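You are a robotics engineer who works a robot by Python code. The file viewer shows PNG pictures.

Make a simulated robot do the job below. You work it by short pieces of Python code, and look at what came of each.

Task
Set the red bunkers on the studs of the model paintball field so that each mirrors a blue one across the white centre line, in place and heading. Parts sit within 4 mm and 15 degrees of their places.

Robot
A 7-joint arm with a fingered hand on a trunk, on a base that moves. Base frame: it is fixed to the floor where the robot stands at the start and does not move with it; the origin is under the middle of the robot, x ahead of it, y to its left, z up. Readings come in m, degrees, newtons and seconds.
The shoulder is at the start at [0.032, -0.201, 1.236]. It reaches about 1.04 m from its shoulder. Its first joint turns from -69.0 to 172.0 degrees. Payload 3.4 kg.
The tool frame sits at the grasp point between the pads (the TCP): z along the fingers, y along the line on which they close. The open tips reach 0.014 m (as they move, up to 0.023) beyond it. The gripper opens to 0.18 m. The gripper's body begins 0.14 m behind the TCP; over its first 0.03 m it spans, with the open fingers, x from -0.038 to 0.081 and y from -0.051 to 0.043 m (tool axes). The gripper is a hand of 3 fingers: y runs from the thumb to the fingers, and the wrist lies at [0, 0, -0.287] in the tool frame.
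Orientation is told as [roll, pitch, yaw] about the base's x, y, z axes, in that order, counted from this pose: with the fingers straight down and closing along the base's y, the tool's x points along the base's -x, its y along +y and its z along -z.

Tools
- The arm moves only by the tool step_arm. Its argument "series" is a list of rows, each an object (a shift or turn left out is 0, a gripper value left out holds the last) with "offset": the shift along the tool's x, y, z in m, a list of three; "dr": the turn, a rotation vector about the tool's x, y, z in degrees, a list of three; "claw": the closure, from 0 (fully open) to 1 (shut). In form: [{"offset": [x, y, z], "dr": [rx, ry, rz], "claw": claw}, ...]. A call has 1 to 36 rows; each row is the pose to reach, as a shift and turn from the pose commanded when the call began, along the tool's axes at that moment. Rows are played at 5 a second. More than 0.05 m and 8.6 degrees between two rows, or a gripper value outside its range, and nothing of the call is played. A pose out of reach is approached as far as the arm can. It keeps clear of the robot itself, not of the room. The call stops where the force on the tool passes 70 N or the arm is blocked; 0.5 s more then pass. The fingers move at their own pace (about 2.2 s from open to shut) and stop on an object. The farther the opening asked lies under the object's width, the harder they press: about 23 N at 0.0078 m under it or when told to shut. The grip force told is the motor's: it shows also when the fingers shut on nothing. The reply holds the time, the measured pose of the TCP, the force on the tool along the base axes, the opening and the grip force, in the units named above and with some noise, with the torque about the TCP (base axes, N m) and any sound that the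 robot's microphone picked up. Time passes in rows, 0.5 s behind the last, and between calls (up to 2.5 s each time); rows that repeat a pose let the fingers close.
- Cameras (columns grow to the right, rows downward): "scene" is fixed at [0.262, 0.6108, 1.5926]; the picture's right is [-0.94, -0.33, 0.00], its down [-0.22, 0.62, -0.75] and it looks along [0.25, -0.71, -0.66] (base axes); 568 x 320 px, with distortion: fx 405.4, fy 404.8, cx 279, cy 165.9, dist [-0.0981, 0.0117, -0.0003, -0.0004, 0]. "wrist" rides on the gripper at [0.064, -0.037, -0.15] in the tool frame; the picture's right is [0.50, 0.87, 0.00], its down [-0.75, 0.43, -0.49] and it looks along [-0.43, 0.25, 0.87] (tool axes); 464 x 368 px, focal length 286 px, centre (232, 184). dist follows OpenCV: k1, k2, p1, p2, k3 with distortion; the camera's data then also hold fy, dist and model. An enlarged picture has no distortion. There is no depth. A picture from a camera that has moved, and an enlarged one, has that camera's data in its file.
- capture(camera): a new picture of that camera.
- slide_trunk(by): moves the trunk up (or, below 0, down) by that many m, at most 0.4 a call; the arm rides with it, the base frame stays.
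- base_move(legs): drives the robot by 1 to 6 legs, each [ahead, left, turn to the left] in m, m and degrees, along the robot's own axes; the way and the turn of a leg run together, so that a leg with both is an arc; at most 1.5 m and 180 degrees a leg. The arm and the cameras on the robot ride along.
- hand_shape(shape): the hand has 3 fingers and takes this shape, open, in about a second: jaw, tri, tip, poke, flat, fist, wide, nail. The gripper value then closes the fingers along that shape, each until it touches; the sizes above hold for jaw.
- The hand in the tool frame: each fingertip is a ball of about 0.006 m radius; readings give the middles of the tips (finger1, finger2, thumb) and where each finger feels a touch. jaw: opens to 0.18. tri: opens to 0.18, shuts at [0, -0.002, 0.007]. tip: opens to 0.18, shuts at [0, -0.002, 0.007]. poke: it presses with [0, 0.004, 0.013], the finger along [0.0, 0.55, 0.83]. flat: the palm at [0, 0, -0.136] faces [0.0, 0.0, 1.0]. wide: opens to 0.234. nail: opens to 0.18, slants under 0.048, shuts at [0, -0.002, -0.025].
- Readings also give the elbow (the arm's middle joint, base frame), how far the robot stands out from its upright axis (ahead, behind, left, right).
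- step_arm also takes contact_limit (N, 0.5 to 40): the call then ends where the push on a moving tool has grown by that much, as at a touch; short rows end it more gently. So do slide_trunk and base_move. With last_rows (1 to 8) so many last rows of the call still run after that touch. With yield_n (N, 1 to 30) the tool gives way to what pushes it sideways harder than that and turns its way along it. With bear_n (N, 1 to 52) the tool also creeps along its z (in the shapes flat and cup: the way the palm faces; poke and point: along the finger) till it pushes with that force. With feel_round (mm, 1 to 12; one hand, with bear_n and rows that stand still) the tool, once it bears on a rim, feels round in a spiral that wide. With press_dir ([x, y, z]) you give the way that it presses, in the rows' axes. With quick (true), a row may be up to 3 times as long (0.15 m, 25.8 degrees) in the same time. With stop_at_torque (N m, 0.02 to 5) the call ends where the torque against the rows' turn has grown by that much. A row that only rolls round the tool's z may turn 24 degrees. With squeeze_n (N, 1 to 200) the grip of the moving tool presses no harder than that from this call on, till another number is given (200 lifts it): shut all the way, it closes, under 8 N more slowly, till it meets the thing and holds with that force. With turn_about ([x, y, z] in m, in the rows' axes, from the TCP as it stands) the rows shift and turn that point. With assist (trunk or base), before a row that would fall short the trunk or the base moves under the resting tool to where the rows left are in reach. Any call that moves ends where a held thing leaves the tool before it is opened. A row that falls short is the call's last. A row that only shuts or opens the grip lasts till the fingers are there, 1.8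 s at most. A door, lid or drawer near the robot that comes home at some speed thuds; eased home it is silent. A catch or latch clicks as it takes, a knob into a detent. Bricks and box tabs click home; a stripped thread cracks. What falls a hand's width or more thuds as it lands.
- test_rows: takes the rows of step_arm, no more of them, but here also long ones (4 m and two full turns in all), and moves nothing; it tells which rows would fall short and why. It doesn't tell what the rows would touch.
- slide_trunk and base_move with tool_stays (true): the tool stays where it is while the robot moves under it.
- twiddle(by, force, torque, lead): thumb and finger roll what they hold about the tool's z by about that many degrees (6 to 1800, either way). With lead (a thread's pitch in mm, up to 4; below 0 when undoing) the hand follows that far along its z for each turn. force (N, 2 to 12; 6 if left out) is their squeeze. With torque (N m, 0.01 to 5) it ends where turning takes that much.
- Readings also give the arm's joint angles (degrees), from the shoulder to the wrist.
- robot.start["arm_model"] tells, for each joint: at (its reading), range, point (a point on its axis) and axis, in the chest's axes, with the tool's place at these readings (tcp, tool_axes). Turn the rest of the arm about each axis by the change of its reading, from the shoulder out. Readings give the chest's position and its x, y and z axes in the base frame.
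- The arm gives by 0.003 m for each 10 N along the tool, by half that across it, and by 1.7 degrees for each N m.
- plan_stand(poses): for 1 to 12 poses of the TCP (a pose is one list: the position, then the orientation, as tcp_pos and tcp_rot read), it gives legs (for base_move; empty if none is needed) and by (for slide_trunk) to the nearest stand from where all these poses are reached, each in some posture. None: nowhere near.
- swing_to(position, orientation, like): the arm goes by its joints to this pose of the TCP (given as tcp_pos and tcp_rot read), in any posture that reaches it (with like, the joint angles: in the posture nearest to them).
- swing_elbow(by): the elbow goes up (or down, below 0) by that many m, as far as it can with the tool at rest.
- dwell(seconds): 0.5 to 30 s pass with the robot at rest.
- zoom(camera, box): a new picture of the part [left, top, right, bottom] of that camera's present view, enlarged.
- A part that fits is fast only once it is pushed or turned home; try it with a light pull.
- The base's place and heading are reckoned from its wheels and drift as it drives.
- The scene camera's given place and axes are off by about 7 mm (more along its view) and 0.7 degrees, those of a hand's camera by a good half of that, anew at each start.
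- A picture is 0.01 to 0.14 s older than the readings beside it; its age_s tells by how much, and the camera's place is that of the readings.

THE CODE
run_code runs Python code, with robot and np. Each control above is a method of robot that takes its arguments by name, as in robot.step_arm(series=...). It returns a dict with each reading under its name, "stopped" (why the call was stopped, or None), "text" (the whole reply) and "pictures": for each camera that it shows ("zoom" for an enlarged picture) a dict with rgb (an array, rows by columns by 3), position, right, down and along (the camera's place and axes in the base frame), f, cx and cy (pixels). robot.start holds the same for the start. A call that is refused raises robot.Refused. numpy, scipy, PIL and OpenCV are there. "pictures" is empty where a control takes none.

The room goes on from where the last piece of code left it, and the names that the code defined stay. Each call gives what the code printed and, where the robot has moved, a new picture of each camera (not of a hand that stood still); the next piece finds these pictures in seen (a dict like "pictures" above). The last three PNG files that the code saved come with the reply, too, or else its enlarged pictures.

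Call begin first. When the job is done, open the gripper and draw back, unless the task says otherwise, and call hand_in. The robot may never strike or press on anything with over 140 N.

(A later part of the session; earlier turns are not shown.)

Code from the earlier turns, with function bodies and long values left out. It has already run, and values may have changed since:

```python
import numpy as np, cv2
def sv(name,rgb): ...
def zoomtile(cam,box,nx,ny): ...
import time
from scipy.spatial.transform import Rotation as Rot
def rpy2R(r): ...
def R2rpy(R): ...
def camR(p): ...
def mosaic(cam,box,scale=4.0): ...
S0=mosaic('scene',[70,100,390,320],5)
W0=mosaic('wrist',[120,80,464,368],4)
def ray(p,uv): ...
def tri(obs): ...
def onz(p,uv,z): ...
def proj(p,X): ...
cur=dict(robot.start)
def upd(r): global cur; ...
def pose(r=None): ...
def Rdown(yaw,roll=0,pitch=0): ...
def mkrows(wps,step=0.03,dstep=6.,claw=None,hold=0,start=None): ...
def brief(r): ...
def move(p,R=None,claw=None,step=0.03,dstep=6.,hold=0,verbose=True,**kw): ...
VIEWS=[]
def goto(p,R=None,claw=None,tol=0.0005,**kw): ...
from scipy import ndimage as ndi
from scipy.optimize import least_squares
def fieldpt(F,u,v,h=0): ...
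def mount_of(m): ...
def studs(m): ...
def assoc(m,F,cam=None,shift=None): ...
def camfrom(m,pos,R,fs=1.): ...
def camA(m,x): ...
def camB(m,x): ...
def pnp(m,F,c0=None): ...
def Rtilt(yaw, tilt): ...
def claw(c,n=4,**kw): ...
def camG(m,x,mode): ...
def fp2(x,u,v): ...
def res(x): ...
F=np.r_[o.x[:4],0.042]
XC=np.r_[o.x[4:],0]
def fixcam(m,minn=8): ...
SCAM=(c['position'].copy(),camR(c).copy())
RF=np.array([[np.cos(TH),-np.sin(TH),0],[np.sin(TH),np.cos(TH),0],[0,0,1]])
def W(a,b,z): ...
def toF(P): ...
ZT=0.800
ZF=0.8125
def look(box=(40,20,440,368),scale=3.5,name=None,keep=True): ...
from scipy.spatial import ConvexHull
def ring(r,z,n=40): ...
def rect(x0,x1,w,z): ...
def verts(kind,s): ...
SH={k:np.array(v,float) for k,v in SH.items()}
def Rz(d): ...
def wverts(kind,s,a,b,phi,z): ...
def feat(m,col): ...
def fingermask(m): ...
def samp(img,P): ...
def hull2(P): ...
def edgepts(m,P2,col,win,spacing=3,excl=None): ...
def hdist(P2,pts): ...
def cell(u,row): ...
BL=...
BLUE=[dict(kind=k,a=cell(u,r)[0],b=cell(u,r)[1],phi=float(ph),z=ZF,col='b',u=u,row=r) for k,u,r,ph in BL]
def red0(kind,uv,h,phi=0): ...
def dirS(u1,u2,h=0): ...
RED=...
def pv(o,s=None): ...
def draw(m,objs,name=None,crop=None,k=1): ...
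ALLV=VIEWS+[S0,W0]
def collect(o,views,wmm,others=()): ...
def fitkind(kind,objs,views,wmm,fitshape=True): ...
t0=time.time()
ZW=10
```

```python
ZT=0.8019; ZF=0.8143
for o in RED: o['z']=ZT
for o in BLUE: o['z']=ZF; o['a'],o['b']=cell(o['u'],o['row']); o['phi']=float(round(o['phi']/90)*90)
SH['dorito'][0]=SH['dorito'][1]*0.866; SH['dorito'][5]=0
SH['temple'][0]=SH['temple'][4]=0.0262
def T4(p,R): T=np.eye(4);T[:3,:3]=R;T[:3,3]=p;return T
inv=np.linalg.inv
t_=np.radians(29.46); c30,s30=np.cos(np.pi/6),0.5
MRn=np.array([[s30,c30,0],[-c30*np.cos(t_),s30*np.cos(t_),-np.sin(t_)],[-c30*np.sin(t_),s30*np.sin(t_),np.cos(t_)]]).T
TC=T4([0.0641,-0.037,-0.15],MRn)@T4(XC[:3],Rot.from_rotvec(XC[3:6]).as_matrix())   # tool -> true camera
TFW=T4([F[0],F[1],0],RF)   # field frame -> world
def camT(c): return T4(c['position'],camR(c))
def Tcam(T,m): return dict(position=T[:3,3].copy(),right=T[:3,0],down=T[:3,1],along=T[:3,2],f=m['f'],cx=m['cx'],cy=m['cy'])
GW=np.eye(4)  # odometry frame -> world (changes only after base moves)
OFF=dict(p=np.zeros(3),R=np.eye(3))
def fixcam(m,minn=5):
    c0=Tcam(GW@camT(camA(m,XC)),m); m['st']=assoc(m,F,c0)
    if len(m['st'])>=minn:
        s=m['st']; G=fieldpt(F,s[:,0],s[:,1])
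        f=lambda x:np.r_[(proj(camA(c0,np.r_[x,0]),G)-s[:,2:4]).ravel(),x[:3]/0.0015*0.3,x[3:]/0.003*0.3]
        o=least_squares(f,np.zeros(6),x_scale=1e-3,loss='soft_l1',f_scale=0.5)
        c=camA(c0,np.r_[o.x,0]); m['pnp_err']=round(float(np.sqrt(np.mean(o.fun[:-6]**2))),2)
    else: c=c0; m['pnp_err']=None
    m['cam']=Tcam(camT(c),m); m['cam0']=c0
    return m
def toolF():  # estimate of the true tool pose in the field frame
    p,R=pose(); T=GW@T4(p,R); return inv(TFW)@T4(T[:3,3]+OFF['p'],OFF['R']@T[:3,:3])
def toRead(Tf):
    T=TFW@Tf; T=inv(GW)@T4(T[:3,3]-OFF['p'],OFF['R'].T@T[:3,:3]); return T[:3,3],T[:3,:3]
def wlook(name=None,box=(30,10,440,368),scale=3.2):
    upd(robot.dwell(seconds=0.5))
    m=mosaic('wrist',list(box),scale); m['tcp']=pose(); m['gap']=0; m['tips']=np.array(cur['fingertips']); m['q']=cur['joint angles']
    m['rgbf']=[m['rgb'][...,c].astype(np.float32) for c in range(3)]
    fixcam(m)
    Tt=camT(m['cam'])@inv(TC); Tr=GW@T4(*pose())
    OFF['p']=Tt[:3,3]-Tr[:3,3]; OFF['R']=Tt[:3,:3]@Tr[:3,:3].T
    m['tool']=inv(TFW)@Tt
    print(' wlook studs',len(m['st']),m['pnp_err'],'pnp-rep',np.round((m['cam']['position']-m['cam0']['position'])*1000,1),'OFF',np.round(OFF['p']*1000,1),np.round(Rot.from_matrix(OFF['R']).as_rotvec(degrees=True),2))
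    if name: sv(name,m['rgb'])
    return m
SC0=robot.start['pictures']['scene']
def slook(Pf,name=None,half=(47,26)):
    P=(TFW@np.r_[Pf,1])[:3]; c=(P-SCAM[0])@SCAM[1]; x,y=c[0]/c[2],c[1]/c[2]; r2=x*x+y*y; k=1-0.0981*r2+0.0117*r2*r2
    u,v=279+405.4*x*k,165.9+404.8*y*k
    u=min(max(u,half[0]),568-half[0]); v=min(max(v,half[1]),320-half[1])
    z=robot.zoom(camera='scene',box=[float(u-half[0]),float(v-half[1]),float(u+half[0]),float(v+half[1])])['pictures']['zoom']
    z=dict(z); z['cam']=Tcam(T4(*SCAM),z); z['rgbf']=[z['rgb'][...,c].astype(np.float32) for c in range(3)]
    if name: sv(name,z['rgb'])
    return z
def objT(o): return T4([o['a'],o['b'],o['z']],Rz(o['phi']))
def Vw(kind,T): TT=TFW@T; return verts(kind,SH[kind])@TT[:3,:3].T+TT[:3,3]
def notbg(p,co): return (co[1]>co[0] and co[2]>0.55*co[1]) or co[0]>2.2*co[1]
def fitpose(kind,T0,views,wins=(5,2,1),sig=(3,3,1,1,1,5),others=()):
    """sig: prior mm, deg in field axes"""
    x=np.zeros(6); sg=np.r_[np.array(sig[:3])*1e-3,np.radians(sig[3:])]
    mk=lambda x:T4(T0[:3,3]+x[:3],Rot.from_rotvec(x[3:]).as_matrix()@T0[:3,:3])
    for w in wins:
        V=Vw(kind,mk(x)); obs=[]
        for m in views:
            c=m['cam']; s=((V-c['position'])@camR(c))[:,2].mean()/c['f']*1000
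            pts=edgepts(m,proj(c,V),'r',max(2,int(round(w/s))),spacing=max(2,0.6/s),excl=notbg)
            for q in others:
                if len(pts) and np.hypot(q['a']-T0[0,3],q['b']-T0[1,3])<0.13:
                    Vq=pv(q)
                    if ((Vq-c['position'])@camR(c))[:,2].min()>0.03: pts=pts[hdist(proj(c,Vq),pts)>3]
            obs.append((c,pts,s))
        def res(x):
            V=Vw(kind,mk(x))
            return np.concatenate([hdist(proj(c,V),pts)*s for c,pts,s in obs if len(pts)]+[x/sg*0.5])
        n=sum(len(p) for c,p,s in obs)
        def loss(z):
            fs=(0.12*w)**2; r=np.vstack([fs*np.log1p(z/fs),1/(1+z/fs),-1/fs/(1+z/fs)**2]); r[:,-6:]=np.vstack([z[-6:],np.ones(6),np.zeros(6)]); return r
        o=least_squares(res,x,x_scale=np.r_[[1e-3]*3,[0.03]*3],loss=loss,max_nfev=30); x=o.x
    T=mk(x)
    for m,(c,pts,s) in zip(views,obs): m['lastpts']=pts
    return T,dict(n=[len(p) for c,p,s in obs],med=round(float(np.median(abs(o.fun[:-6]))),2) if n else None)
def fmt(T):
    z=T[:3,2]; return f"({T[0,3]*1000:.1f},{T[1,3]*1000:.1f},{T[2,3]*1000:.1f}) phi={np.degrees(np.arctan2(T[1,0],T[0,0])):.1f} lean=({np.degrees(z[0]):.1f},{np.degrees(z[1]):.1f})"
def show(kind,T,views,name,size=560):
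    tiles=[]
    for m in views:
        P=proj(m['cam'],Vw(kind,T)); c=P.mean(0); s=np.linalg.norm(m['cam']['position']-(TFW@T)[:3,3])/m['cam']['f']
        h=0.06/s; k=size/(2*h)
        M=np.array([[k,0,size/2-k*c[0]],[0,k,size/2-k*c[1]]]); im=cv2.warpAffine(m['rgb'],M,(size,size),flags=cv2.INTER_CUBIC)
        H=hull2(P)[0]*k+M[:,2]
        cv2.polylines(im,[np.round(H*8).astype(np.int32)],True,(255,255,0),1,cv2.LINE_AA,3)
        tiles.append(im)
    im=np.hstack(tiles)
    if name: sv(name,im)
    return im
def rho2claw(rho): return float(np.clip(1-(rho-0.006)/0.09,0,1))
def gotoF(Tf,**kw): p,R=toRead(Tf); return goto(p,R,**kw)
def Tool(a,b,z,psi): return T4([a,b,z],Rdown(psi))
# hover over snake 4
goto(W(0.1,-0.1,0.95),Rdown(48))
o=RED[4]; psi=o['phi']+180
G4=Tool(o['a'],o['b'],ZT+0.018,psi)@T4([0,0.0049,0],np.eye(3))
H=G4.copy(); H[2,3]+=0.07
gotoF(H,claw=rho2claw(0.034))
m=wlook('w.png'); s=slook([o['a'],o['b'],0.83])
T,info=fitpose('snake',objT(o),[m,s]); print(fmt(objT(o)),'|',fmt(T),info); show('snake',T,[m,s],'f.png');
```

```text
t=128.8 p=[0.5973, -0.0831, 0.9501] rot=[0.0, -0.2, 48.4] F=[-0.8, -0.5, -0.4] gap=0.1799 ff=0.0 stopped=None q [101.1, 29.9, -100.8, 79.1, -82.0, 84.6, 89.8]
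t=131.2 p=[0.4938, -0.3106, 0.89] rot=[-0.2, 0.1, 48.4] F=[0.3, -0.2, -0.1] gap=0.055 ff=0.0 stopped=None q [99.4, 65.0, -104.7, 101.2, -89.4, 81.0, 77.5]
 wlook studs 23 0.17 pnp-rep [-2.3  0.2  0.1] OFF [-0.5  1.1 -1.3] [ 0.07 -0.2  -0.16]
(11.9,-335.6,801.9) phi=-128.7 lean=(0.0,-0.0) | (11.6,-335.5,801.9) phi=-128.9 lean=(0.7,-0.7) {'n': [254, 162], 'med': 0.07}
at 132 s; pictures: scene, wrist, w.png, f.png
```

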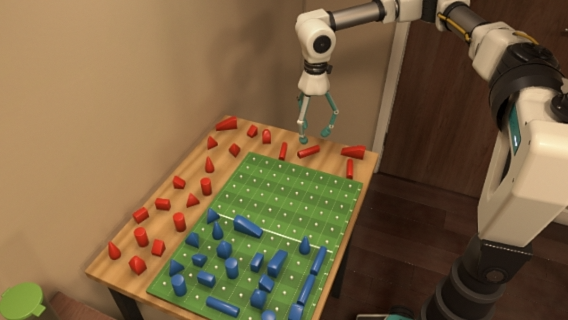

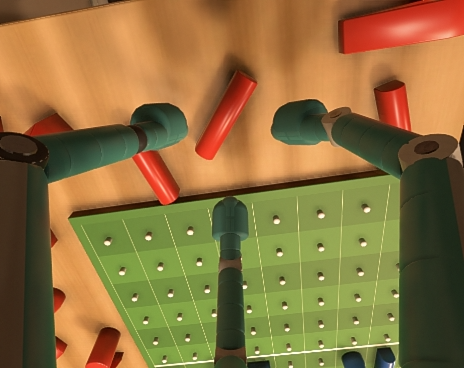

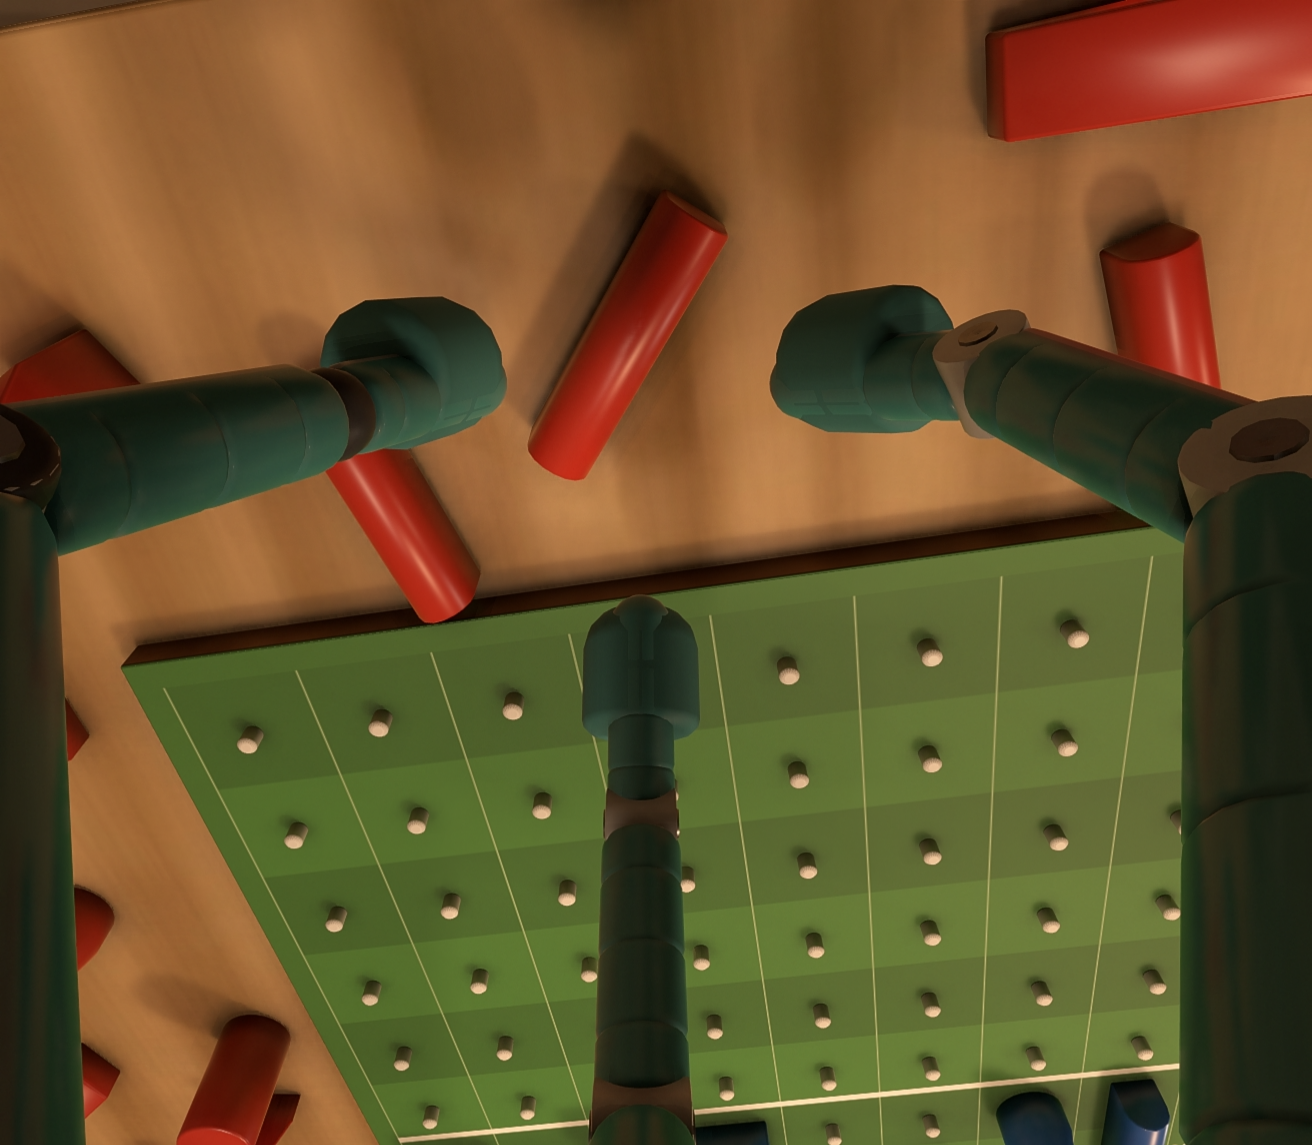

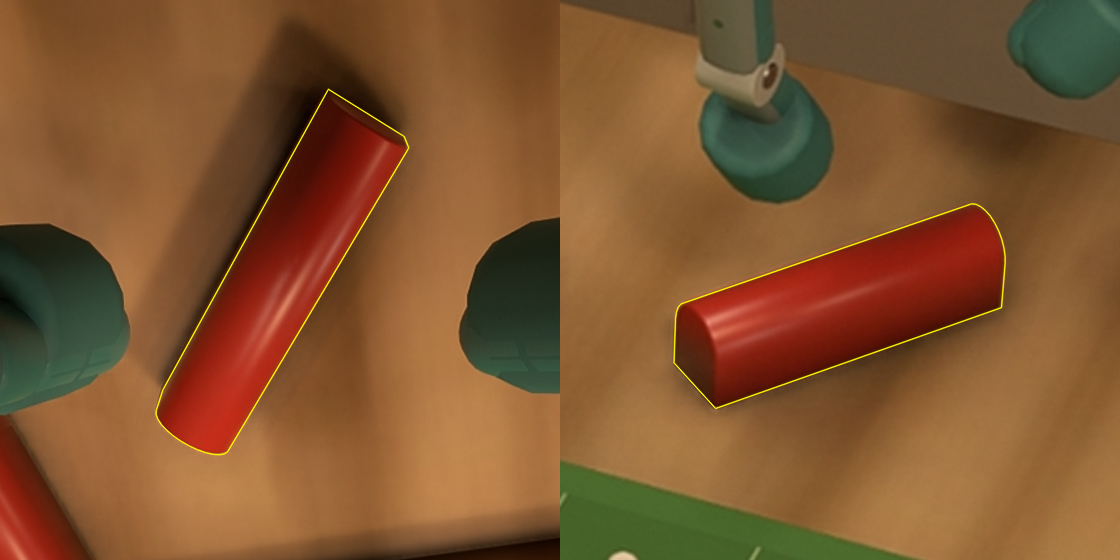

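```python
def moveF(Tf,**kw): p,R=toRead(Tf); return move(p,R,**kw)
def up(T,dz): T=T.copy(); T[2,3]+=dz; return T
o['a'],o['b'],o['phi']=T[0,3],T[1,3],-128.9
G4=Tool(o['a'],o['b'],ZT+0.018,o['phi']+180)@T4([0,0.0049,0],np.eye(3))
gotoF(up(G4,0.008))
m=wlook(); print(fmt(m['tool']))
r=moveF(up(G4,-0.008),step=0.001,contact_limit=2.0); print(r['text']); print(fmt(toolF()), 'ZT',ZT)
m=wlook(); print(fmt(m['tool'])); print(cur['text'])
s=slook([o['a'],o['b'],0.815],'s.png')
```

```text
t=133.9 p=[0.4946, -0.3121, 0.8316] rot=[0.1, 0.2, 48.2] F=[-0.4, 0.7, 0.7] gap=0.0553 ff=0.2 stopped=None q [93.2, 63.4, -106.4, 98.6, -92.5, 74.6, 77.2]
 wlook studs 3 None pnp-rep [0. 0. 0.] OFF [ 1.5  1.2 -0.7] [-0.04 -0.01 -0.08]
(10.4,-332.9,830.9) phi=-128.8 lean=(-0.2,-0.1)
t=139.1 p=[0.4905, -0.3112, 0.8153] rot=[0.0, 0.2, 48.4] F=[0.5, 0.8, 0.8] gap=0.0558 ff=0.1 stopped=stopped in row 20: the force on the tool changed by as much as was asked; the commanded pose now lies on the row's line, as far along as the tool got
time: 139.1
tcp_pos: [0.4905, -0.3112, 0.8153]
tcp_rot: [0.0, 0.2, 48.4]
force: [0.5, 0.8, 0.8]
moment: [0.05, -0.01, -0.05]
finger_gap: 0.0558
finger_force: 0.1
shape: jaw
fingertips: [[0.0294, 0.0176, 0.0064], [-0.0294, 0.0176, 0.0066], [0.0001, -0.0334, 0.0071]]
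touch: [-, [-0.0297, 0.0172, 0.0141], [-0.001, -0.0374, 0.0134]]
joint angles: [91.5, 63.3, -106.6, 98.5, -93.6, 72.8, 77.5]
elbow: [0.234, -0.5337, 1.2148]
joints allow a turn about the tool's z of: [90.0, -240.0]
trunk travel left (down, up): [-0.334, 0.209]
robot x, y, heading: [0.0025, -0.0004, 0.2]
stands out: [0.584, 0.255, 0.238, 0.614]
chest position: [0.0169, -0.0059, 1.2269]
chest axes: [[0.9988, 0.0003, -0.0491], [0.0, 1.0, 0.0051], [0.0491, -0.0051, 0.9988]]
stopped in row 20: the force on the tool changed by as much as was asked; the commanded pose now lies on the row's line, as far along as the tool got
(6.3,-332.2,814.6) phi=-128.8 lean=(-0.1,-0.2) ZT 0.8019
 wlook studs 1 None pnp-rep [0. 0. 0.] OFF [ 2.7 -0.2 -1.3] [0.01 0.01 0.1 ]
(7.5,-333.5,814.3) phi=-128.7 lean=(-0.1,-0.0)
time: 139.6
tcp_pos: [0.4904, -0.3112, 0.8156]
tcp_rot: [0.1, 0.1, 48.3]
force: [0.6, -0.2, 2.3]
mean force: [-0.3, -0.28, 1.82]
moment: [0.09, -0.02, -0.02]
finger_gap: 0.0552
finger_force: 0.0
shape: jaw
fingertips: [[0.0294, 0.0176, 0.0064], [-0.0294, 0.0176, 0.0066], [0.0001, -0.0334, 0.0071]]
touch: [-, [-0.0301, 0.0168, 0.0157], -]
joint angles: [91.5, 63.4, -106.6, 98.5, -93.5, 72.8, 77.4]
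elbow: [0.234, -0.5337, 1.2148]
trunk travel left (down, up): [-0.334, 0.209]
robot x, y, heading: [0.0026, -0.0004, 0.2]
stands out: [0.584, 0.255, 0.238, 0.614]
chest position: [0.0171, -0.0062, 1.2259]
chest axes: [[0.9988, 0.0002, -0.049], [0.0, 1.0, 0.0052], [0.049, -0.0051, 0.9988]]
at 140 s; pictures: scene, wrist, s.png
```

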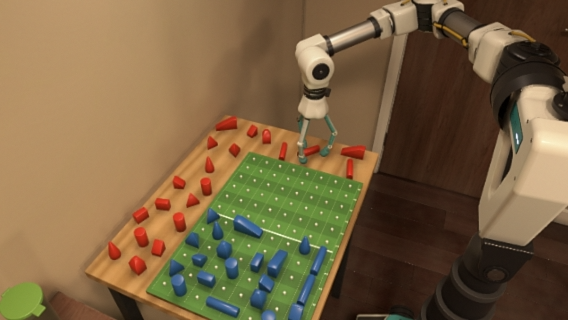

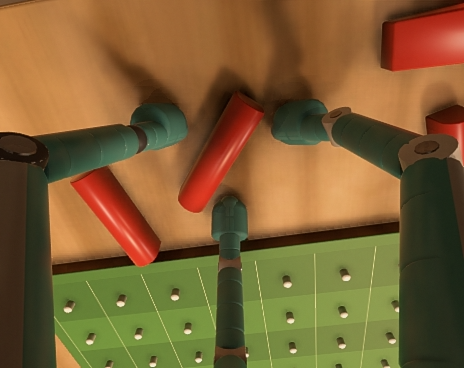

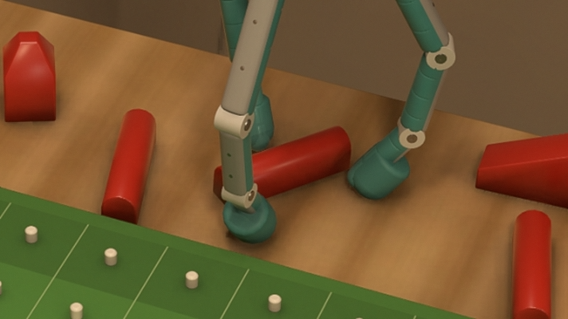

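```python
mlow=m
moveF(up(G4,0.07))
gotoF(Tool(0.0,-0.15,0.87,50))
def rel(d,n=1,hold=2,**kw):
    p,R=pose(); rows=[{'offset':[float(x) for x in R.T@np.array(d)*(i+1)/n]} for i in range(n)]
    rows+=[dict(rows[-1])]*hold
    return upd(robot.step_arm(series=rows,**kw))
def quickcam():
    c=robot.capture(camera='wrist')['pictures']['wrist']; return c
m=wlook(); p0=np.array(cur['tcp_pos']); t0_=(TFW@m['tool'])[:3,3]; c0_=m['position'].copy(); cum=np.zeros(3)
for d in [(1,0,0),(1,0,0),(1,0,0),(-1,0,0),(-1,0,0),(-1,0,0),(0,1,0),(0,1,0),(0,-1,0),(0,-1,0),(0,0,-2),(0,0,-2),(0,0,2),(0,0,2)]:
    cum+=d; r=rel(np.array(d)*1e-3)
    m=wlook(scale=2.5)
    print(cum,'read',np.round((np.array(cur['tcp_pos'])-p0)*1000,1),'rep cam',np.round((m['position']-c0_)*1000,1),'pnp',np.round(((TFW@m['tool'])[:3,3]-t0_)*1000,1),cur['chest position'])
sv('w.png',mlow['rgb'])
```

```text
t=140.8 p=[0.4914, -0.3113, 0.8886] rot=[0.0, -0.3, 48.3] F=[0.3, 0.3, 0.2] gap=0.0553 ff=0.1 stopped=None
t=143.8 p=[0.4912, -0.1269, 0.8714] rot=[0.1, 0.1, 46.7] F=[-0.3, -0.5, 0.6] gap=0.0553 ff=0.0 stopped=None q [96.1, 42.7, -103.2, 102.1, -90.2, 78.8, 102.5]
 wlook studs 28 1.32 pnp-rep [-1.1  1.7 -0.9] OFF [ 0.5  1.6 -0.7] [ 0.14 -0.27 -0.03]
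 wlook studs 34 0.32 pnp-rep [-1.8  0.4  0.2] OFF [ 0.4  1.7 -0.3] [ 0.1  -0.32 -0.05]
[1. 0. 0.] read [ 0.6  0.  -0.6] rep cam [ 1.1  1.4 -1.2] pnp [ 0.5  0.  -0.2] [0.0194, -0.0038, 1.2209]
 wlook studs 34 0.24 pnp-rep [-1.9  0.8 -0.8] OFF [ 0.9  0.9 -2.1] [ 0.11 -0.31 -0.05]
[2. 0. 0.] read [1.3 0.6 1. ] rep cam [ 2.4  0.8 -0.5] pnp [ 1.8 -0.1 -0.4] [0.0194, -0.0038, 1.2209]
 wlook studs 34 0.3 pnp-rep [-0.9  1.  -0.5] OFF [-0.1  1.4 -1.4] [ 0.1  -0.28 -0.04]
[3. 0. 0.] read [3.  0.2 0.1] rep cam [ 2.2  0.7 -0.9] pnp [ 2.4 -0.  -0.6] [0.0194, -0.0038, 1.2209]
 wlook studs 34 0.27 pnp-rep [-1.1  1.  -0.5] OFF [-0.1  1.4 -1.5] [ 0.11 -0.31 -0.05]
[2. 0. 0.] read [3.  0.1 0.2] rep cam [ 2.3  0.6 -0.9] pnp [ 2.4 -0.1 -0.6] [0.0194, -0.0038, 1.2209]
 wlook studs 34 0.28 pnp-rep [-2.3  0.4 -0.9] OFF [-0.2  1.9 -0.7] [ 0.1  -0.3  -0.05]
[1. 0. 0.] read [ 1.5 -0.2 -0.7] rep cam [ 1.9  1.5 -0.7] pnp [ 0.9  0.1 -0.7] [0.0194, -0.0038, 1.2209]
 wlook studs 34 0.23 pnp-rep [-1.5  0.2 -1.9] OFF [-0.6  2.4 -0.2] [ 0.1  -0.31 -0.05]
[0. 0. 0.] read [ 1.1 -0.4 -1.5] rep cam [0.2 1.9 0. ] pnp [-0.   0.3 -1. ] [0.0194, -0.0038, 1.2209]
 wlook studs 34 0.23 pnp-rep [-1.5  0.1 -2. ] OFF [-0.6  2.4 -0.2] [ 0.11 -0.31 -0.06]
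[0. 1. 0.] read [ 1.1 -0.5 -1.5] rep cam [0.3 1.9 0.1] pnp [ 0.   0.3 -1. ] [0.0194, -0.0038, 1.2209]
 wlook studs 33 0.2 pnp-rep [-1.7  0.4  0.9] OFF [ 0.8  1.8 -0.3] [ 0.09 -0.3  -0.04]
[0. 2. 0.] read [-0.3  2.  -0.5] rep cam [ 0.5  3.6 -1.8] pnp [ 0.1  2.2 -0.1] [0.0194, -0.0038, 1.2209]
 wlook studs 33 0.23 pnp-rep [-1.5  1.1 -0.5] OFF [0.  1.8 0.2] [ 0.09 -0.28 -0.05]
[0. 1. 0.] read [ 0.6  0.6 -1.2] rep cam [ 0.5  1.4 -0.7] pnp [ 0.2  0.7 -0.3] [0.0194, -0.0038, 1.2209]
 wlook studs 34 0.24 pnp-rep [-1.7  1.1 -0.6] OFF [-0.1  1.8  0.1] [ 0.12 -0.31 -0.06]
[0. 0. 0.] read [ 0.3  0.2 -1.4] rep cam [ 0.2  1.  -0.9] pnp [-0.2  0.4 -0.5] [0.0194, -0.0038, 1.2209]
 wlook studs 35 0.7 pnp-rep [-1.8  1.6  0.1] OFF [ 0.7  1.5 -1.2] [ 0.11 -0.31 -0.05]
[ 0.  0. -2.] read [-0.7  0.1 -2.3] rep cam [ 0.1  0.1 -3.8] pnp [-0.5 -0.  -2.8] [0.0194, -0.0038, 1.2209]
 wlook studs 35 0.78 pnp-rep [-2.1  0.5 -1.3] OFF [ 0.9  2.3 -1. ] [ 0.11 -0.31 -0.04]
[ 0.  0. -4.] read [-0.3 -0.7 -3.7] rep cam [ 1.   1.3 -3.6] pnp [ 0.1  0.  -4. ] [0.0194, -0.0038, 1.2209]
 wlook studs 34 0.25 pnp-rep [-2.   0.5 -1. ] OFF [0.2 2.3 0.1] [ 0.11 -0.31 -0.05]
[ 0.  0. -2.] read [ 0.2 -1.1 -2.8] rep cam [ 0.6  0.8 -1.9] pnp [-0.1 -0.4 -2. ] [0.0194, -0.0038, 1.2209]
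 wlook studs 34 0.3 pnp-rep [-1.6  0.2 -0.2] OFF [-0.5  1.1 -1.4] [ 0.1  -0.31 -0.05]
[0. 0. 0.] read [0.9 0.6 0.4] rep cam [ 0.3  1.7 -0.9] pnp [-0.   0.1 -0.3] [0.0194, -0.0038, 1.2209]
at 161 s; pictures: scene, wrist, w.png
```

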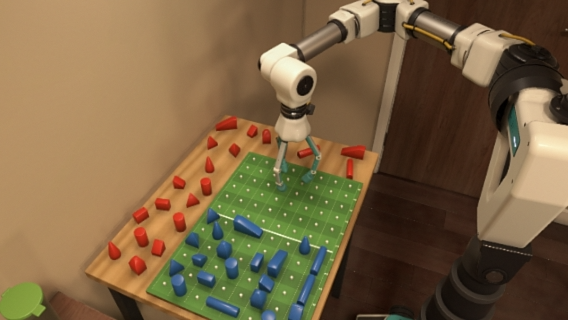

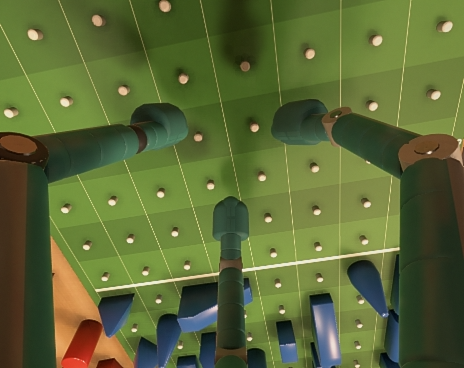

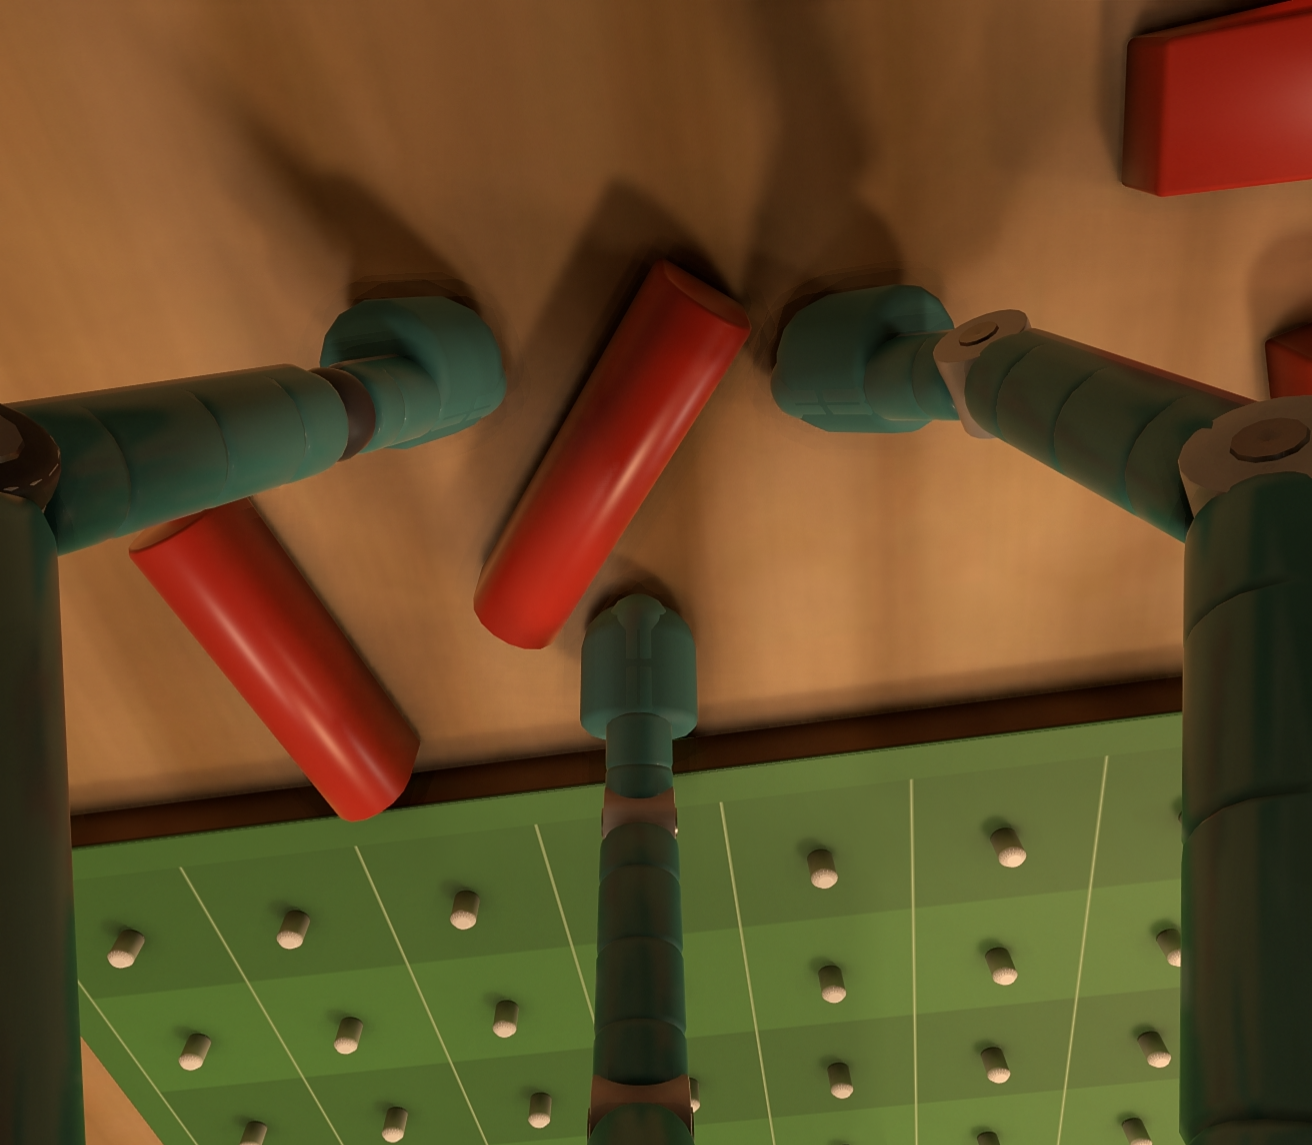

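```python
def studs(m):
    im=m['rgb'].astype(np.float32); R,G,B=im[...,0],im[...,1],im[...,2]
    mask=(R>90)&(B>60)&(R>G*1.0)&(B>0.5*R)&(G>0.7*R)
    lab,n=ndi.label(ndi.binary_opening(mask,iterations=2))
    out=[]
    for i,sl in enumerate(ndi.find_objects(lab)):
        h=sl[0].stop-sl[0].start;w=sl[1].stop-sl[1].start
        if max(h,w)>110 or min(h,w)<7 or max(h,w)>2.3*min(h,w): continue
        pad=9
        y0,x0=sl[0].start-pad,sl[1].start-pad
        if y0<=0 or x0<=0 or sl[0].stop+pad>im.shape[0] or sl[1].stop+pad>im.shape[1]: continue
        sub=im[y0:sl[0].stop+pad,x0:sl[1].stop+pad]
        rg=np.r_[sub[0],sub[-1],sub[:,0],sub[:,-1]]
        if np.mean((rg[:,1]>rg[:,0]*1.0)&(rg[:,2]<rg[:,1]*0.6))<0.68: continue
        if np.mean(((rg[:,1]>rg[:,0]*1.1)&(rg[:,2]>rg[:,1]*0.62))|(rg[:,0]>2.2*rg[:,1]))>0.06: continue
        v=sub[...,0]+sub[...,2]
        top=np.percentile(v[lab[y0:sl[0].stop+pad,x0:sl[1].stop+pad]==i+1],70)
        t=ndi.binary_opening(v>0.86*top,iterations=2)
        l2,n2=ndi.label(t)
        if n2==0: continue
        k=np.argmax(ndi.sum(t,l2,range(1,n2+1)))+1
        yy,xx=np.nonzero(l2==k)
        out.append((x0+xx.mean(),y0+yy.mean(),len(xx)))
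    return np.array(out).reshape(-1,3)
def fixcam(m,minn=4,c0=None):
    c0=c0 or Tcam(GW@camT(camA(m,XC)),m); s=assoc(m,F,c0)
    c=c0; m['pnp_err']=None
    for it in range(2):
        if len(s)<minn: break
        G=fieldpt(F,s[:,0],s[:,1])
        f=lambda x:np.r_[(proj(camA(c0,np.r_[x,0]),G)-s[:,2:4]).ravel(),x[:3]/0.0015*0.4,x[3:]/0.003*0.4]
        o=least_squares(f,np.zeros(6),x_scale=1e-3,loss='soft_l1',f_scale=0.5)
        c=camA(c0,np.r_[o.x,0]); m['pnp_err']=round(float(np.sqrt(np.mean(o.fun[:-6]**2))),2)
        e=np.linalg.norm(o.fun[:-6].reshape(-1,2),axis=1)
        if it==0: s=s[e<1.5]
    m['st']=s; m['cam']=Tcam(camT(c),m); m['cam0']=c0
    return m
fixcam(mlow); print(len(mlow['st']),mlow['pnp_err'],fmt(inv(TFW)@camT(mlow['cam'])@inv(TC)))
CMD=None
def wlook(name=None,box=(30,10,440,368),scale=3.0,setcmd=True,wait=True,verbose=True):
    global CMD
    if wait: upd(robot.dwell(seconds=0.5))
    m=mosaic('wrist',list(box),scale); m['tcp']=pose(); m['gap']=0; m['tips']=np.array(cur['fingertips']); m['q']=cur['joint angles']
    m['rgbf']=[m['rgb'][...,c].astype(np.float32) for c in range(3)]
    fixcam(m)
    Tt=camT(m['cam'])@inv(TC); Tr=GW@T4(*pose())
    OFF['p']=Tt[:3,3]-Tr[:3,3]; OFF['R']=Tt[:3,:3]@Tr[:3,:3].T
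    m['tool']=inv(TFW)@Tt
    if verbose: print(' wlook studs',len(m['st']),m['pnp_err'],'tool',fmt(m['tool']),'tool-cmd',None if CMD is None else np.round((m['tool'][:3,3]-CMD[:3,3])*1000,1))
    if setcmd: CMD=m['tool'].copy()
    if name: sv(name,m['rgb'])
    return m
def short(r): return f"t={r['time']} F={r.get('mean force',r['force'])} gap={r['finger_gap']} ff={r['finger_force']} q={r['joint angles']} out={r['stands out'][0]}"+(f" STOP: {r['stopped']}" if r['stopped'] else '')+''.join(' | '+l for l in r['text'].split('\n') if 'sound' in l or 'heard' in l or 'click' in l or 'thud' in l)
def mv(*Ts,claw=None,step=0.025,dstep=6.,hold=1,verbose=True,**kw):
    global CMD
    S=CMD.copy()
    rows=mkrows([(T[:3,3],T[:3,:3]) for T in Ts],step,dstep,claw,hold,start=(S[:3,3],S[:3,:3]))
    rowT=[S@T4(r_['offset'],Rot.from_rotvec(r_['dr'],degrees=True).as_matrix()) for r_ in rows]
    for i in range(0,len(rows),36):
        B=CMD.copy(); rr=[]
        for Tn in rowT[i:i+36]:
            D=inv(B)@Tn; row={'offset':[float(x) for x in D[:3,3]],'dr':[float(x) for x in Rot.from_matrix(D[:3,:3]).as_rotvec(degrees=True)]}
            if claw is not None: row['claw']=float(claw)
            rr.append(row)
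        r=upd(robot.step_arm(series=rr,**kw))
        if r['stopped'] or 'fell short' in r['text'] or 'bear_n' in kw:
            CMD=toolF(); break
        CMD=rowT[i:i+36][-1].copy()
    e=toolF()[:3,3]-CMD[:3,3]
    if np.linalg.norm(e)>0.005: print('!! off command by',np.round(e*1000,1), r['text'])
    if verbose or r['stopped']: print(short(r))
    return r
def testF(*Ts):
    return robot.test_rows(series=mkrows([(T[:3,3],T[:3,:3]) for T in Ts],0.06,15,start=(CMD[:3,3],CMD[:3,:3])))['text'].split('\n')[0]
m=wlook()
G4=Tool(o['a'],o['b'],ZT+0.017,o['phi']+180)@T4([0,0.0049,0],np.eye(3))
mv(up(G4,0.06)); mv(up(G4,0.015),step=0.015)
m=wlook()
mv(G4,step=0.005,contact_limit=4)
m=wlook(setcmd=False)
r=claw(1.0,10,squeeze_n=6); print(r['text'])
m=wlook(setcmd=False); s=slook([o['a'],o['b'],0.815])
T,info=fitpose('snake',objT(o),[m,s]); print(fmt(objT(o)),'|',fmt(T),info); show('snake',T,[m,s],'f.png'); print(inv(m['tool'])@T); print(cur['text'])
```

```text
14 0.16 (5.2,-332.4,814.0) phi=-128.8 lean=(0.0,-0.0)
 wlook studs 33 0.23 tool (-3.1,-147.5,870.4) phi=-130.5 lean=(0.1,0.1) tool-cmd None
t=163.9 F=[1.0, 0.7, -0.3] gap=0.0553 ff=0.0 q=[97.3, 65.2, -103.1, 101.0, -90.2, 80.8, 77.4] out=0.582
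t=165.3 F=[-0.2, 0.0, -0.1] gap=0.0553 ff=0.2 q=[94.5, 64.0, -106.2, 99.4, -92.1, 75.5, 77.4] out=0.586
 wlook studs 22 0.2 tool (7.7,-332.0,834.0) phi=-129.0 lean=(0.1,-0.0) tool-cmd [-0.1  0.5  0.1]
t=167.2 F=[-0.5, -0.1, -0.8] gap=0.0553 ff=0.0 q=[93.0, 63.7, -106.5, 98.8, -92.9, 73.9, 77.4] out=0.586
 wlook studs 15 0.16 tool (7.5,-332.9,818.6) phi=-129.0 lean=(0.1,-0.0) tool-cmd [-0.2 -0.5 -0.3]
time: 170.8
tcp_pos: [0.4925, -0.3131, 0.8189]
tcp_rot: [-0.1, 0.1, 48.3]
force: [-0.6, -1.3, 0.2]
mean force: [-0.16, -0.16, 0.13]
moment: [-0.04, 0.02, 0.01]
finger_gap: 0.0205
finger_force: 6.0
shape: jaw
fingertips: [[0.0079, 0.008, 0.0057], [-0.0091, 0.0082, 0.0064], [-0.0003, -0.0179, 0.0069]]
touch: [[0.0081, 0.0044, 0.0068], [-0.0094, 0.0042, 0.0056], [0.0001, -0.0142, 0.0073]]
joint angles: [93.0, 63.7, -106.5, 98.8, -92.9, 73.9, 77.4]
elbow: [0.232, -0.5339, 1.2099]
joints allow a turn about the tool's z of: [90.0, -240.0]
trunk travel left (down, up): [-0.328, 0.214]
robot x, y, heading: [0.0026, -0.0004, 0.2]
stands out: [0.586, 0.255, 0.238, 0.615]
chest position: [0.0177, -0.0062, 1.221]
chest axes: [[0.9986, 0.0003, -0.0534], [0.0, 1.0, 0.0053], [0.0534, -0.0053, 0.9986]]
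 wlook studs 13 0.15 tool (7.6,-333.0,818.6) phi=-129.0 lean=(0.2,-0.0) tool-cmd [-0.2 -0.6 -0.3]
(11.6,-335.5,801.9) phi=-128.9 lean=(0.0,-0.0) | (12.8,-335.6,801.7) phi=-129.6 lean=(-0.1,-0.1) {'n': [130, 73], 'med': 0.09}
[[ 0.9999  0.0101  0.002  -0.0013]
 [ 0.0102 -0.9999 -0.0027 -0.0056]
 [ 0.002   0.0027 -1.      0.017 ]
 [ 0.      0.      0.      1.    ]]
time: 171.3
tcp_pos: [0.4925, -0.3131, 0.8189]
tcp_rot: [-0.1, 0.1, 48.3]
force: [-0.4, 0.3, -0.4]
mean force: [-0.43, -0.06, -0.29]
moment: [0.03, 0.0, 0.02]
finger_gap: 0.0205
finger_force: 6.5
shape: jaw
fingertips: [[0.0079, 0.008, 0.0057], [-0.0091, 0.0082, 0.0064], [-0.0003, -0.0179, 0.0069]]
touch: [[0.0077, 0.0037, 0.0071], [-0.0101, 0.0044, 0.0064], [-0.0005, -0.0138, 0.0066]]
joint angles: [93.0, 63.7, -106.5, 98.9, -92.9, 73.9, 77.4]
elbow: [0.232, -0.5339, 1.2099]
trunk travel left (down, up): [-0.328, 0.214]
robot x, y, heading: [0.0026, -0.0004, 0.2]
stands out: [0.586, 0.255, 0.238, 0.615]
chest position: [0.0177, -0.0062, 1.221]
chest axes: [[0.9986, 0.0003, -0.0534], [0.0, 1.0, 0.0053], [0.0534, -0.0053, 0.9986]]
at 171 s; pictures: scene, wrist, f.png
```

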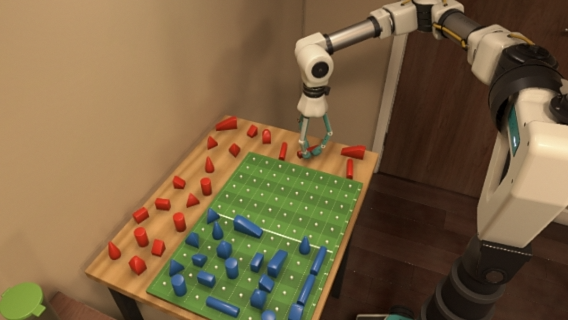

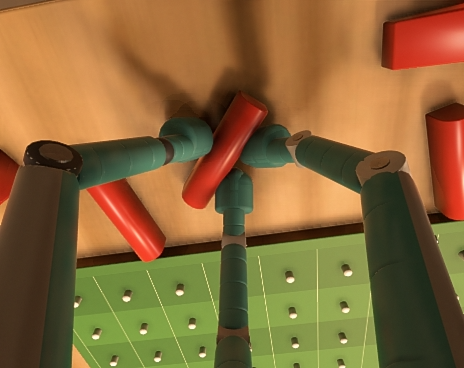

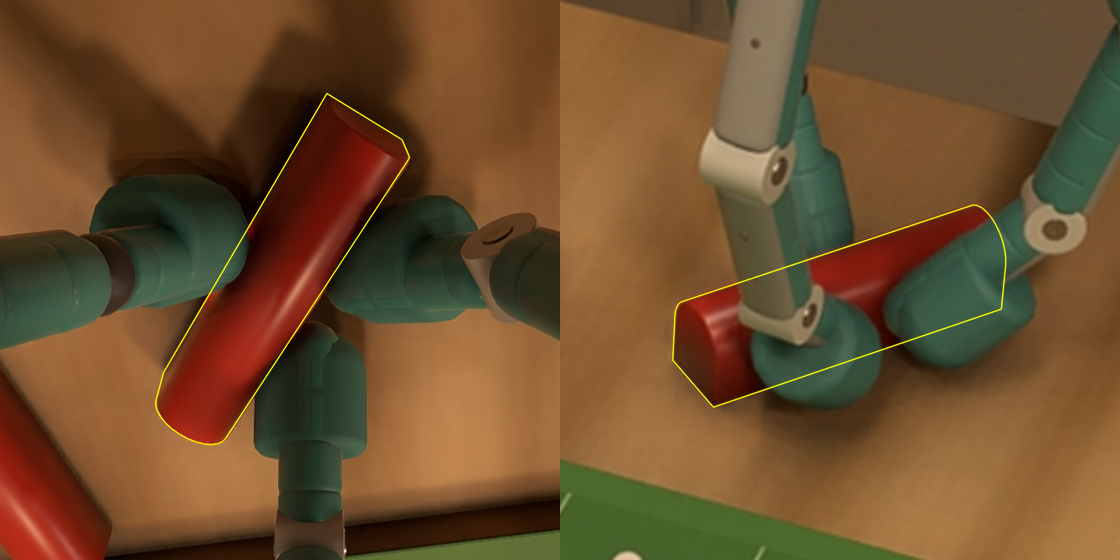

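```python
INH=inv(m['tool'])@T
mv(up(G4,0.01),step=0.004); mv(up(G4,0.06),step=0.015)
m=wlook(); s=slook(CMD[:3,3])
T,info=fitpose('snake',m['tool']@INH,[m,s],sig=(2,2,2,3,3,3)); print(fmt(m['tool']@INH),'|',fmt(T),info)
INH=inv(m['tool'])@T
A=Tool(-0.02,-0.15,1.03,60); B=T4([-0.02,-0.08,1.05],Rot.from_euler('x',75,degrees=True).as_matrix()@Rdown(60))
print(testF(A,B))
mv(A,B)
s=slook((CMD@INH)[:3,3]); sv('s.png',cv2.resize(s['rgb'],None,fx=2.5,fy=2.5,interpolation=cv2.INTER_CUBIC)); SU=s; TU=CMD@INH
```

```text
t=172.5 F=[-0.5, 0.0, -0.3] gap=0.0204 ff=5.7 q=[93.8, 63.9, -106.0, 99.2, -92.5, 75.0, 77.4] out=0.586
t=173.7 F=[-0.5, -0.6, -0.7] gap=0.0204 ff=5.7 q=[97.4, 65.2, -103.2, 101.0, -90.2, 80.8, 77.3] out=0.582
 wlook studs 26 0.13 tool (7.5,-332.8,879.1) phi=-129.0 lean=(0.2,-0.0) tool-cmd [-0.3 -0.3  0.2]
(12.7,-335.4,862.1) phi=-129.6 lean=(-0.1,-0.1) | (11.3,-334.2,862.5) phi=-129.8 lean=(5.8,-5.1) {'n': [166, 89], 'med': 0.15}
every row is in reach
t=179.4 F=[0.7, -0.7, -0.4] gap=0.0199 ff=5.9 q=[61.0, 69.4, -76.7, 109.8, -25.8, 45.2, 28.7] out=0.541
at 179 s; pictures: scene, wrist, s.png
```

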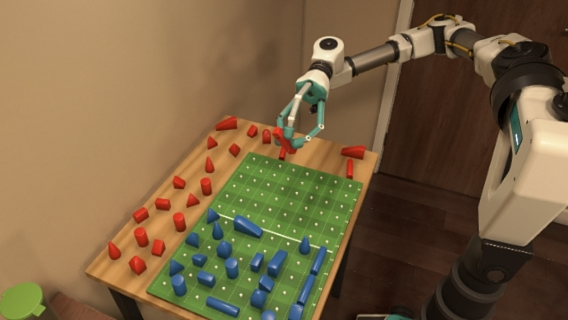

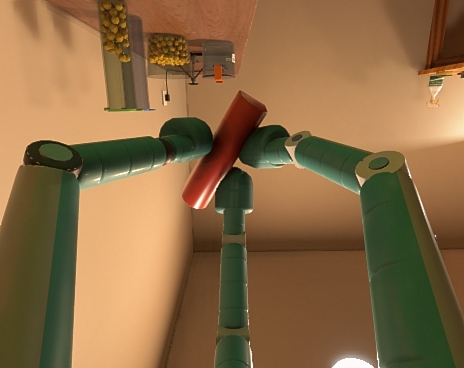

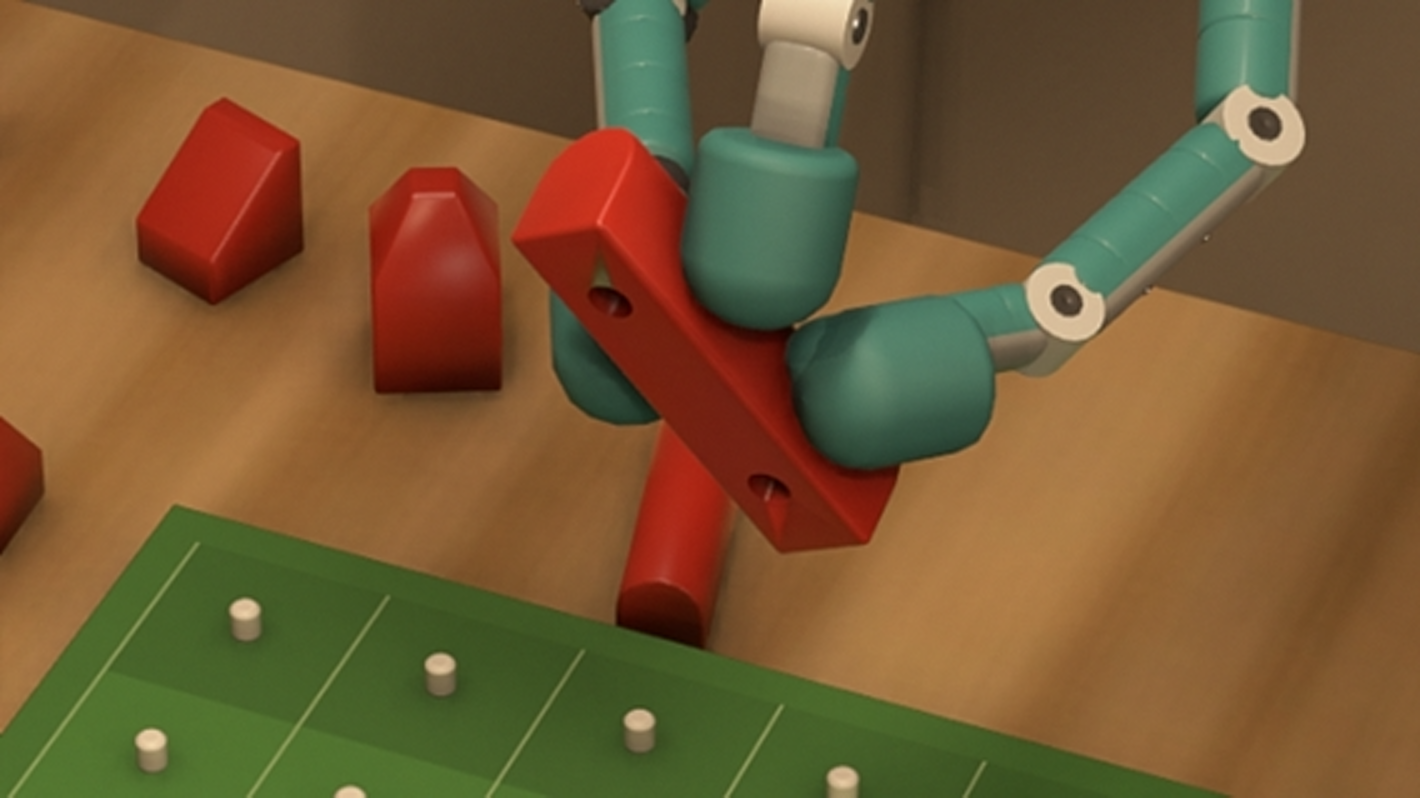

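```python
TG=[dict(kind=o_['kind'],a=o_['a'],b=-o_['b'],phi=-o_['phi'],z=ZF,col='r',u=o_['u'],row=o_['row']) for o_ in BLUE]
for i,t in enumerate(TG): print(i,t['kind'],t['u'],t['row'],t['phi'])
mv(A)
tg=TG[18]
P=Tool(tg['a'],tg['b']+0.0056,ZF+0.017,0)
print(testF(up(P,0.04)))
mv(up(P,0.06)); mv(up(P,0.016),step=0.012)
m=wlook(); s=slook(CMD[:3,3])
T,info=fitpose('snake',m['tool']@INH,[m,s],sig=(2,2,2,8,8,5)); print(fmt(m['tool']@INH),'|',fmt(T),info); show('snake',T,[m,s],'f.png'); print(cur['text'])
```

```text
0 dorito 7 1 -90.0
1 wing 4.5 1 -180.0
2 cone 1 1 -0.0
3 snake 0 1.5 -90.0
4 cone 6 2 -0.0
5 wing 2 2.5 90.0
6 dorito 7 3 90.0
7 temple 5 3 -0.0
8 brick 3 3 -90.0
9 snake 0 3.5 -90.0
10 wedge 6 4 90.0
11 can 4 4 -0.0
12 wedge 2 4 -180.0
13 dorito 7 5 -90.0
14 brick 5 5 -0.0
15 temple 2 5 -0.0
16 wedge 0 5 -90.0
17 can 6 6 -0.0
18 snake 3.5 6 -0.0
19 can 1 6 -0.0
t=183.1 F=[0.1, 0.4, -0.2] gap=0.0198 ff=5.7 q=[106.3, 44.4, -94.8, 104.2, -79.5, 92.5, 92.6] out=0.581
every row is in reach
t=185.6 F=[0.7, 0.1, 0.1] gap=0.0198 ff=6.0 q=[96.1, 52.8, -102.4, 103.2, -90.2, 80.7, 142.7] out=0.595
t=187.7 F=[0.2, -0.5, 0.3] gap=0.0198 ff=5.9 q=[91.9, 52.0, -103.5, 101.9, -93.5, 76.9, 142.8] out=0.596
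 wlook studs 18 0.21 tool (0.8,-225.3,846.7) phi=-179.7 lean=(-0.1,-0.3) tool-cmd [ 0.8  0.1 -0.6]
(2.1,-229.1,830.1) phi=179.5 lean=(-0.1,-7.5) | (2.2,-230.8,829.2) phi=179.6 lean=(1.3,-1.2) {'n': [148, 49], 'med': 0.13}
time: 188.2
tcp_pos: [0.4899, -0.2051, 0.8468]
tcp_rot: [-0.2, 0.3, -2.5]
force: [-0.7, -0.3, 0.1]
mean force: [-0.2, -0.27, -0.18]
moment: [0.01, -0.03, 0.0]
finger_gap: 0.0198
finger_force: 6.3
shape: jaw
fingertips: [[0.0073, 0.0087, 0.0058], [-0.009, 0.0081, 0.0045], [-0.0003, -0.0179, 0.0069]]
touch: [[0.0069, 0.0043, 0.0076], [-0.0091, 0.0035, 0.006], [0.0, -0.0135, 0.0077]]
joint angles: [91.9, 52.0, -103.4, 101.7, -93.4, 76.9, 142.7]
elbow: [0.2967, -0.4832, 1.2212]
trunk travel left (down, up): [-0.339, 0.204]
robot x, y, heading: [0.0026, -0.0004, 0.2]
stands out: [0.597, 0.255, 0.238, 0.569]
chest position: [0.0157, -0.0061, 1.2323]
chest axes: [[0.999, 0.0002, -0.0457], [0.0, 1.0, 0.0046], [0.0457, -0.0046, 0.9989]]
at 188 s; pictures: scene, wrist, f.png
```

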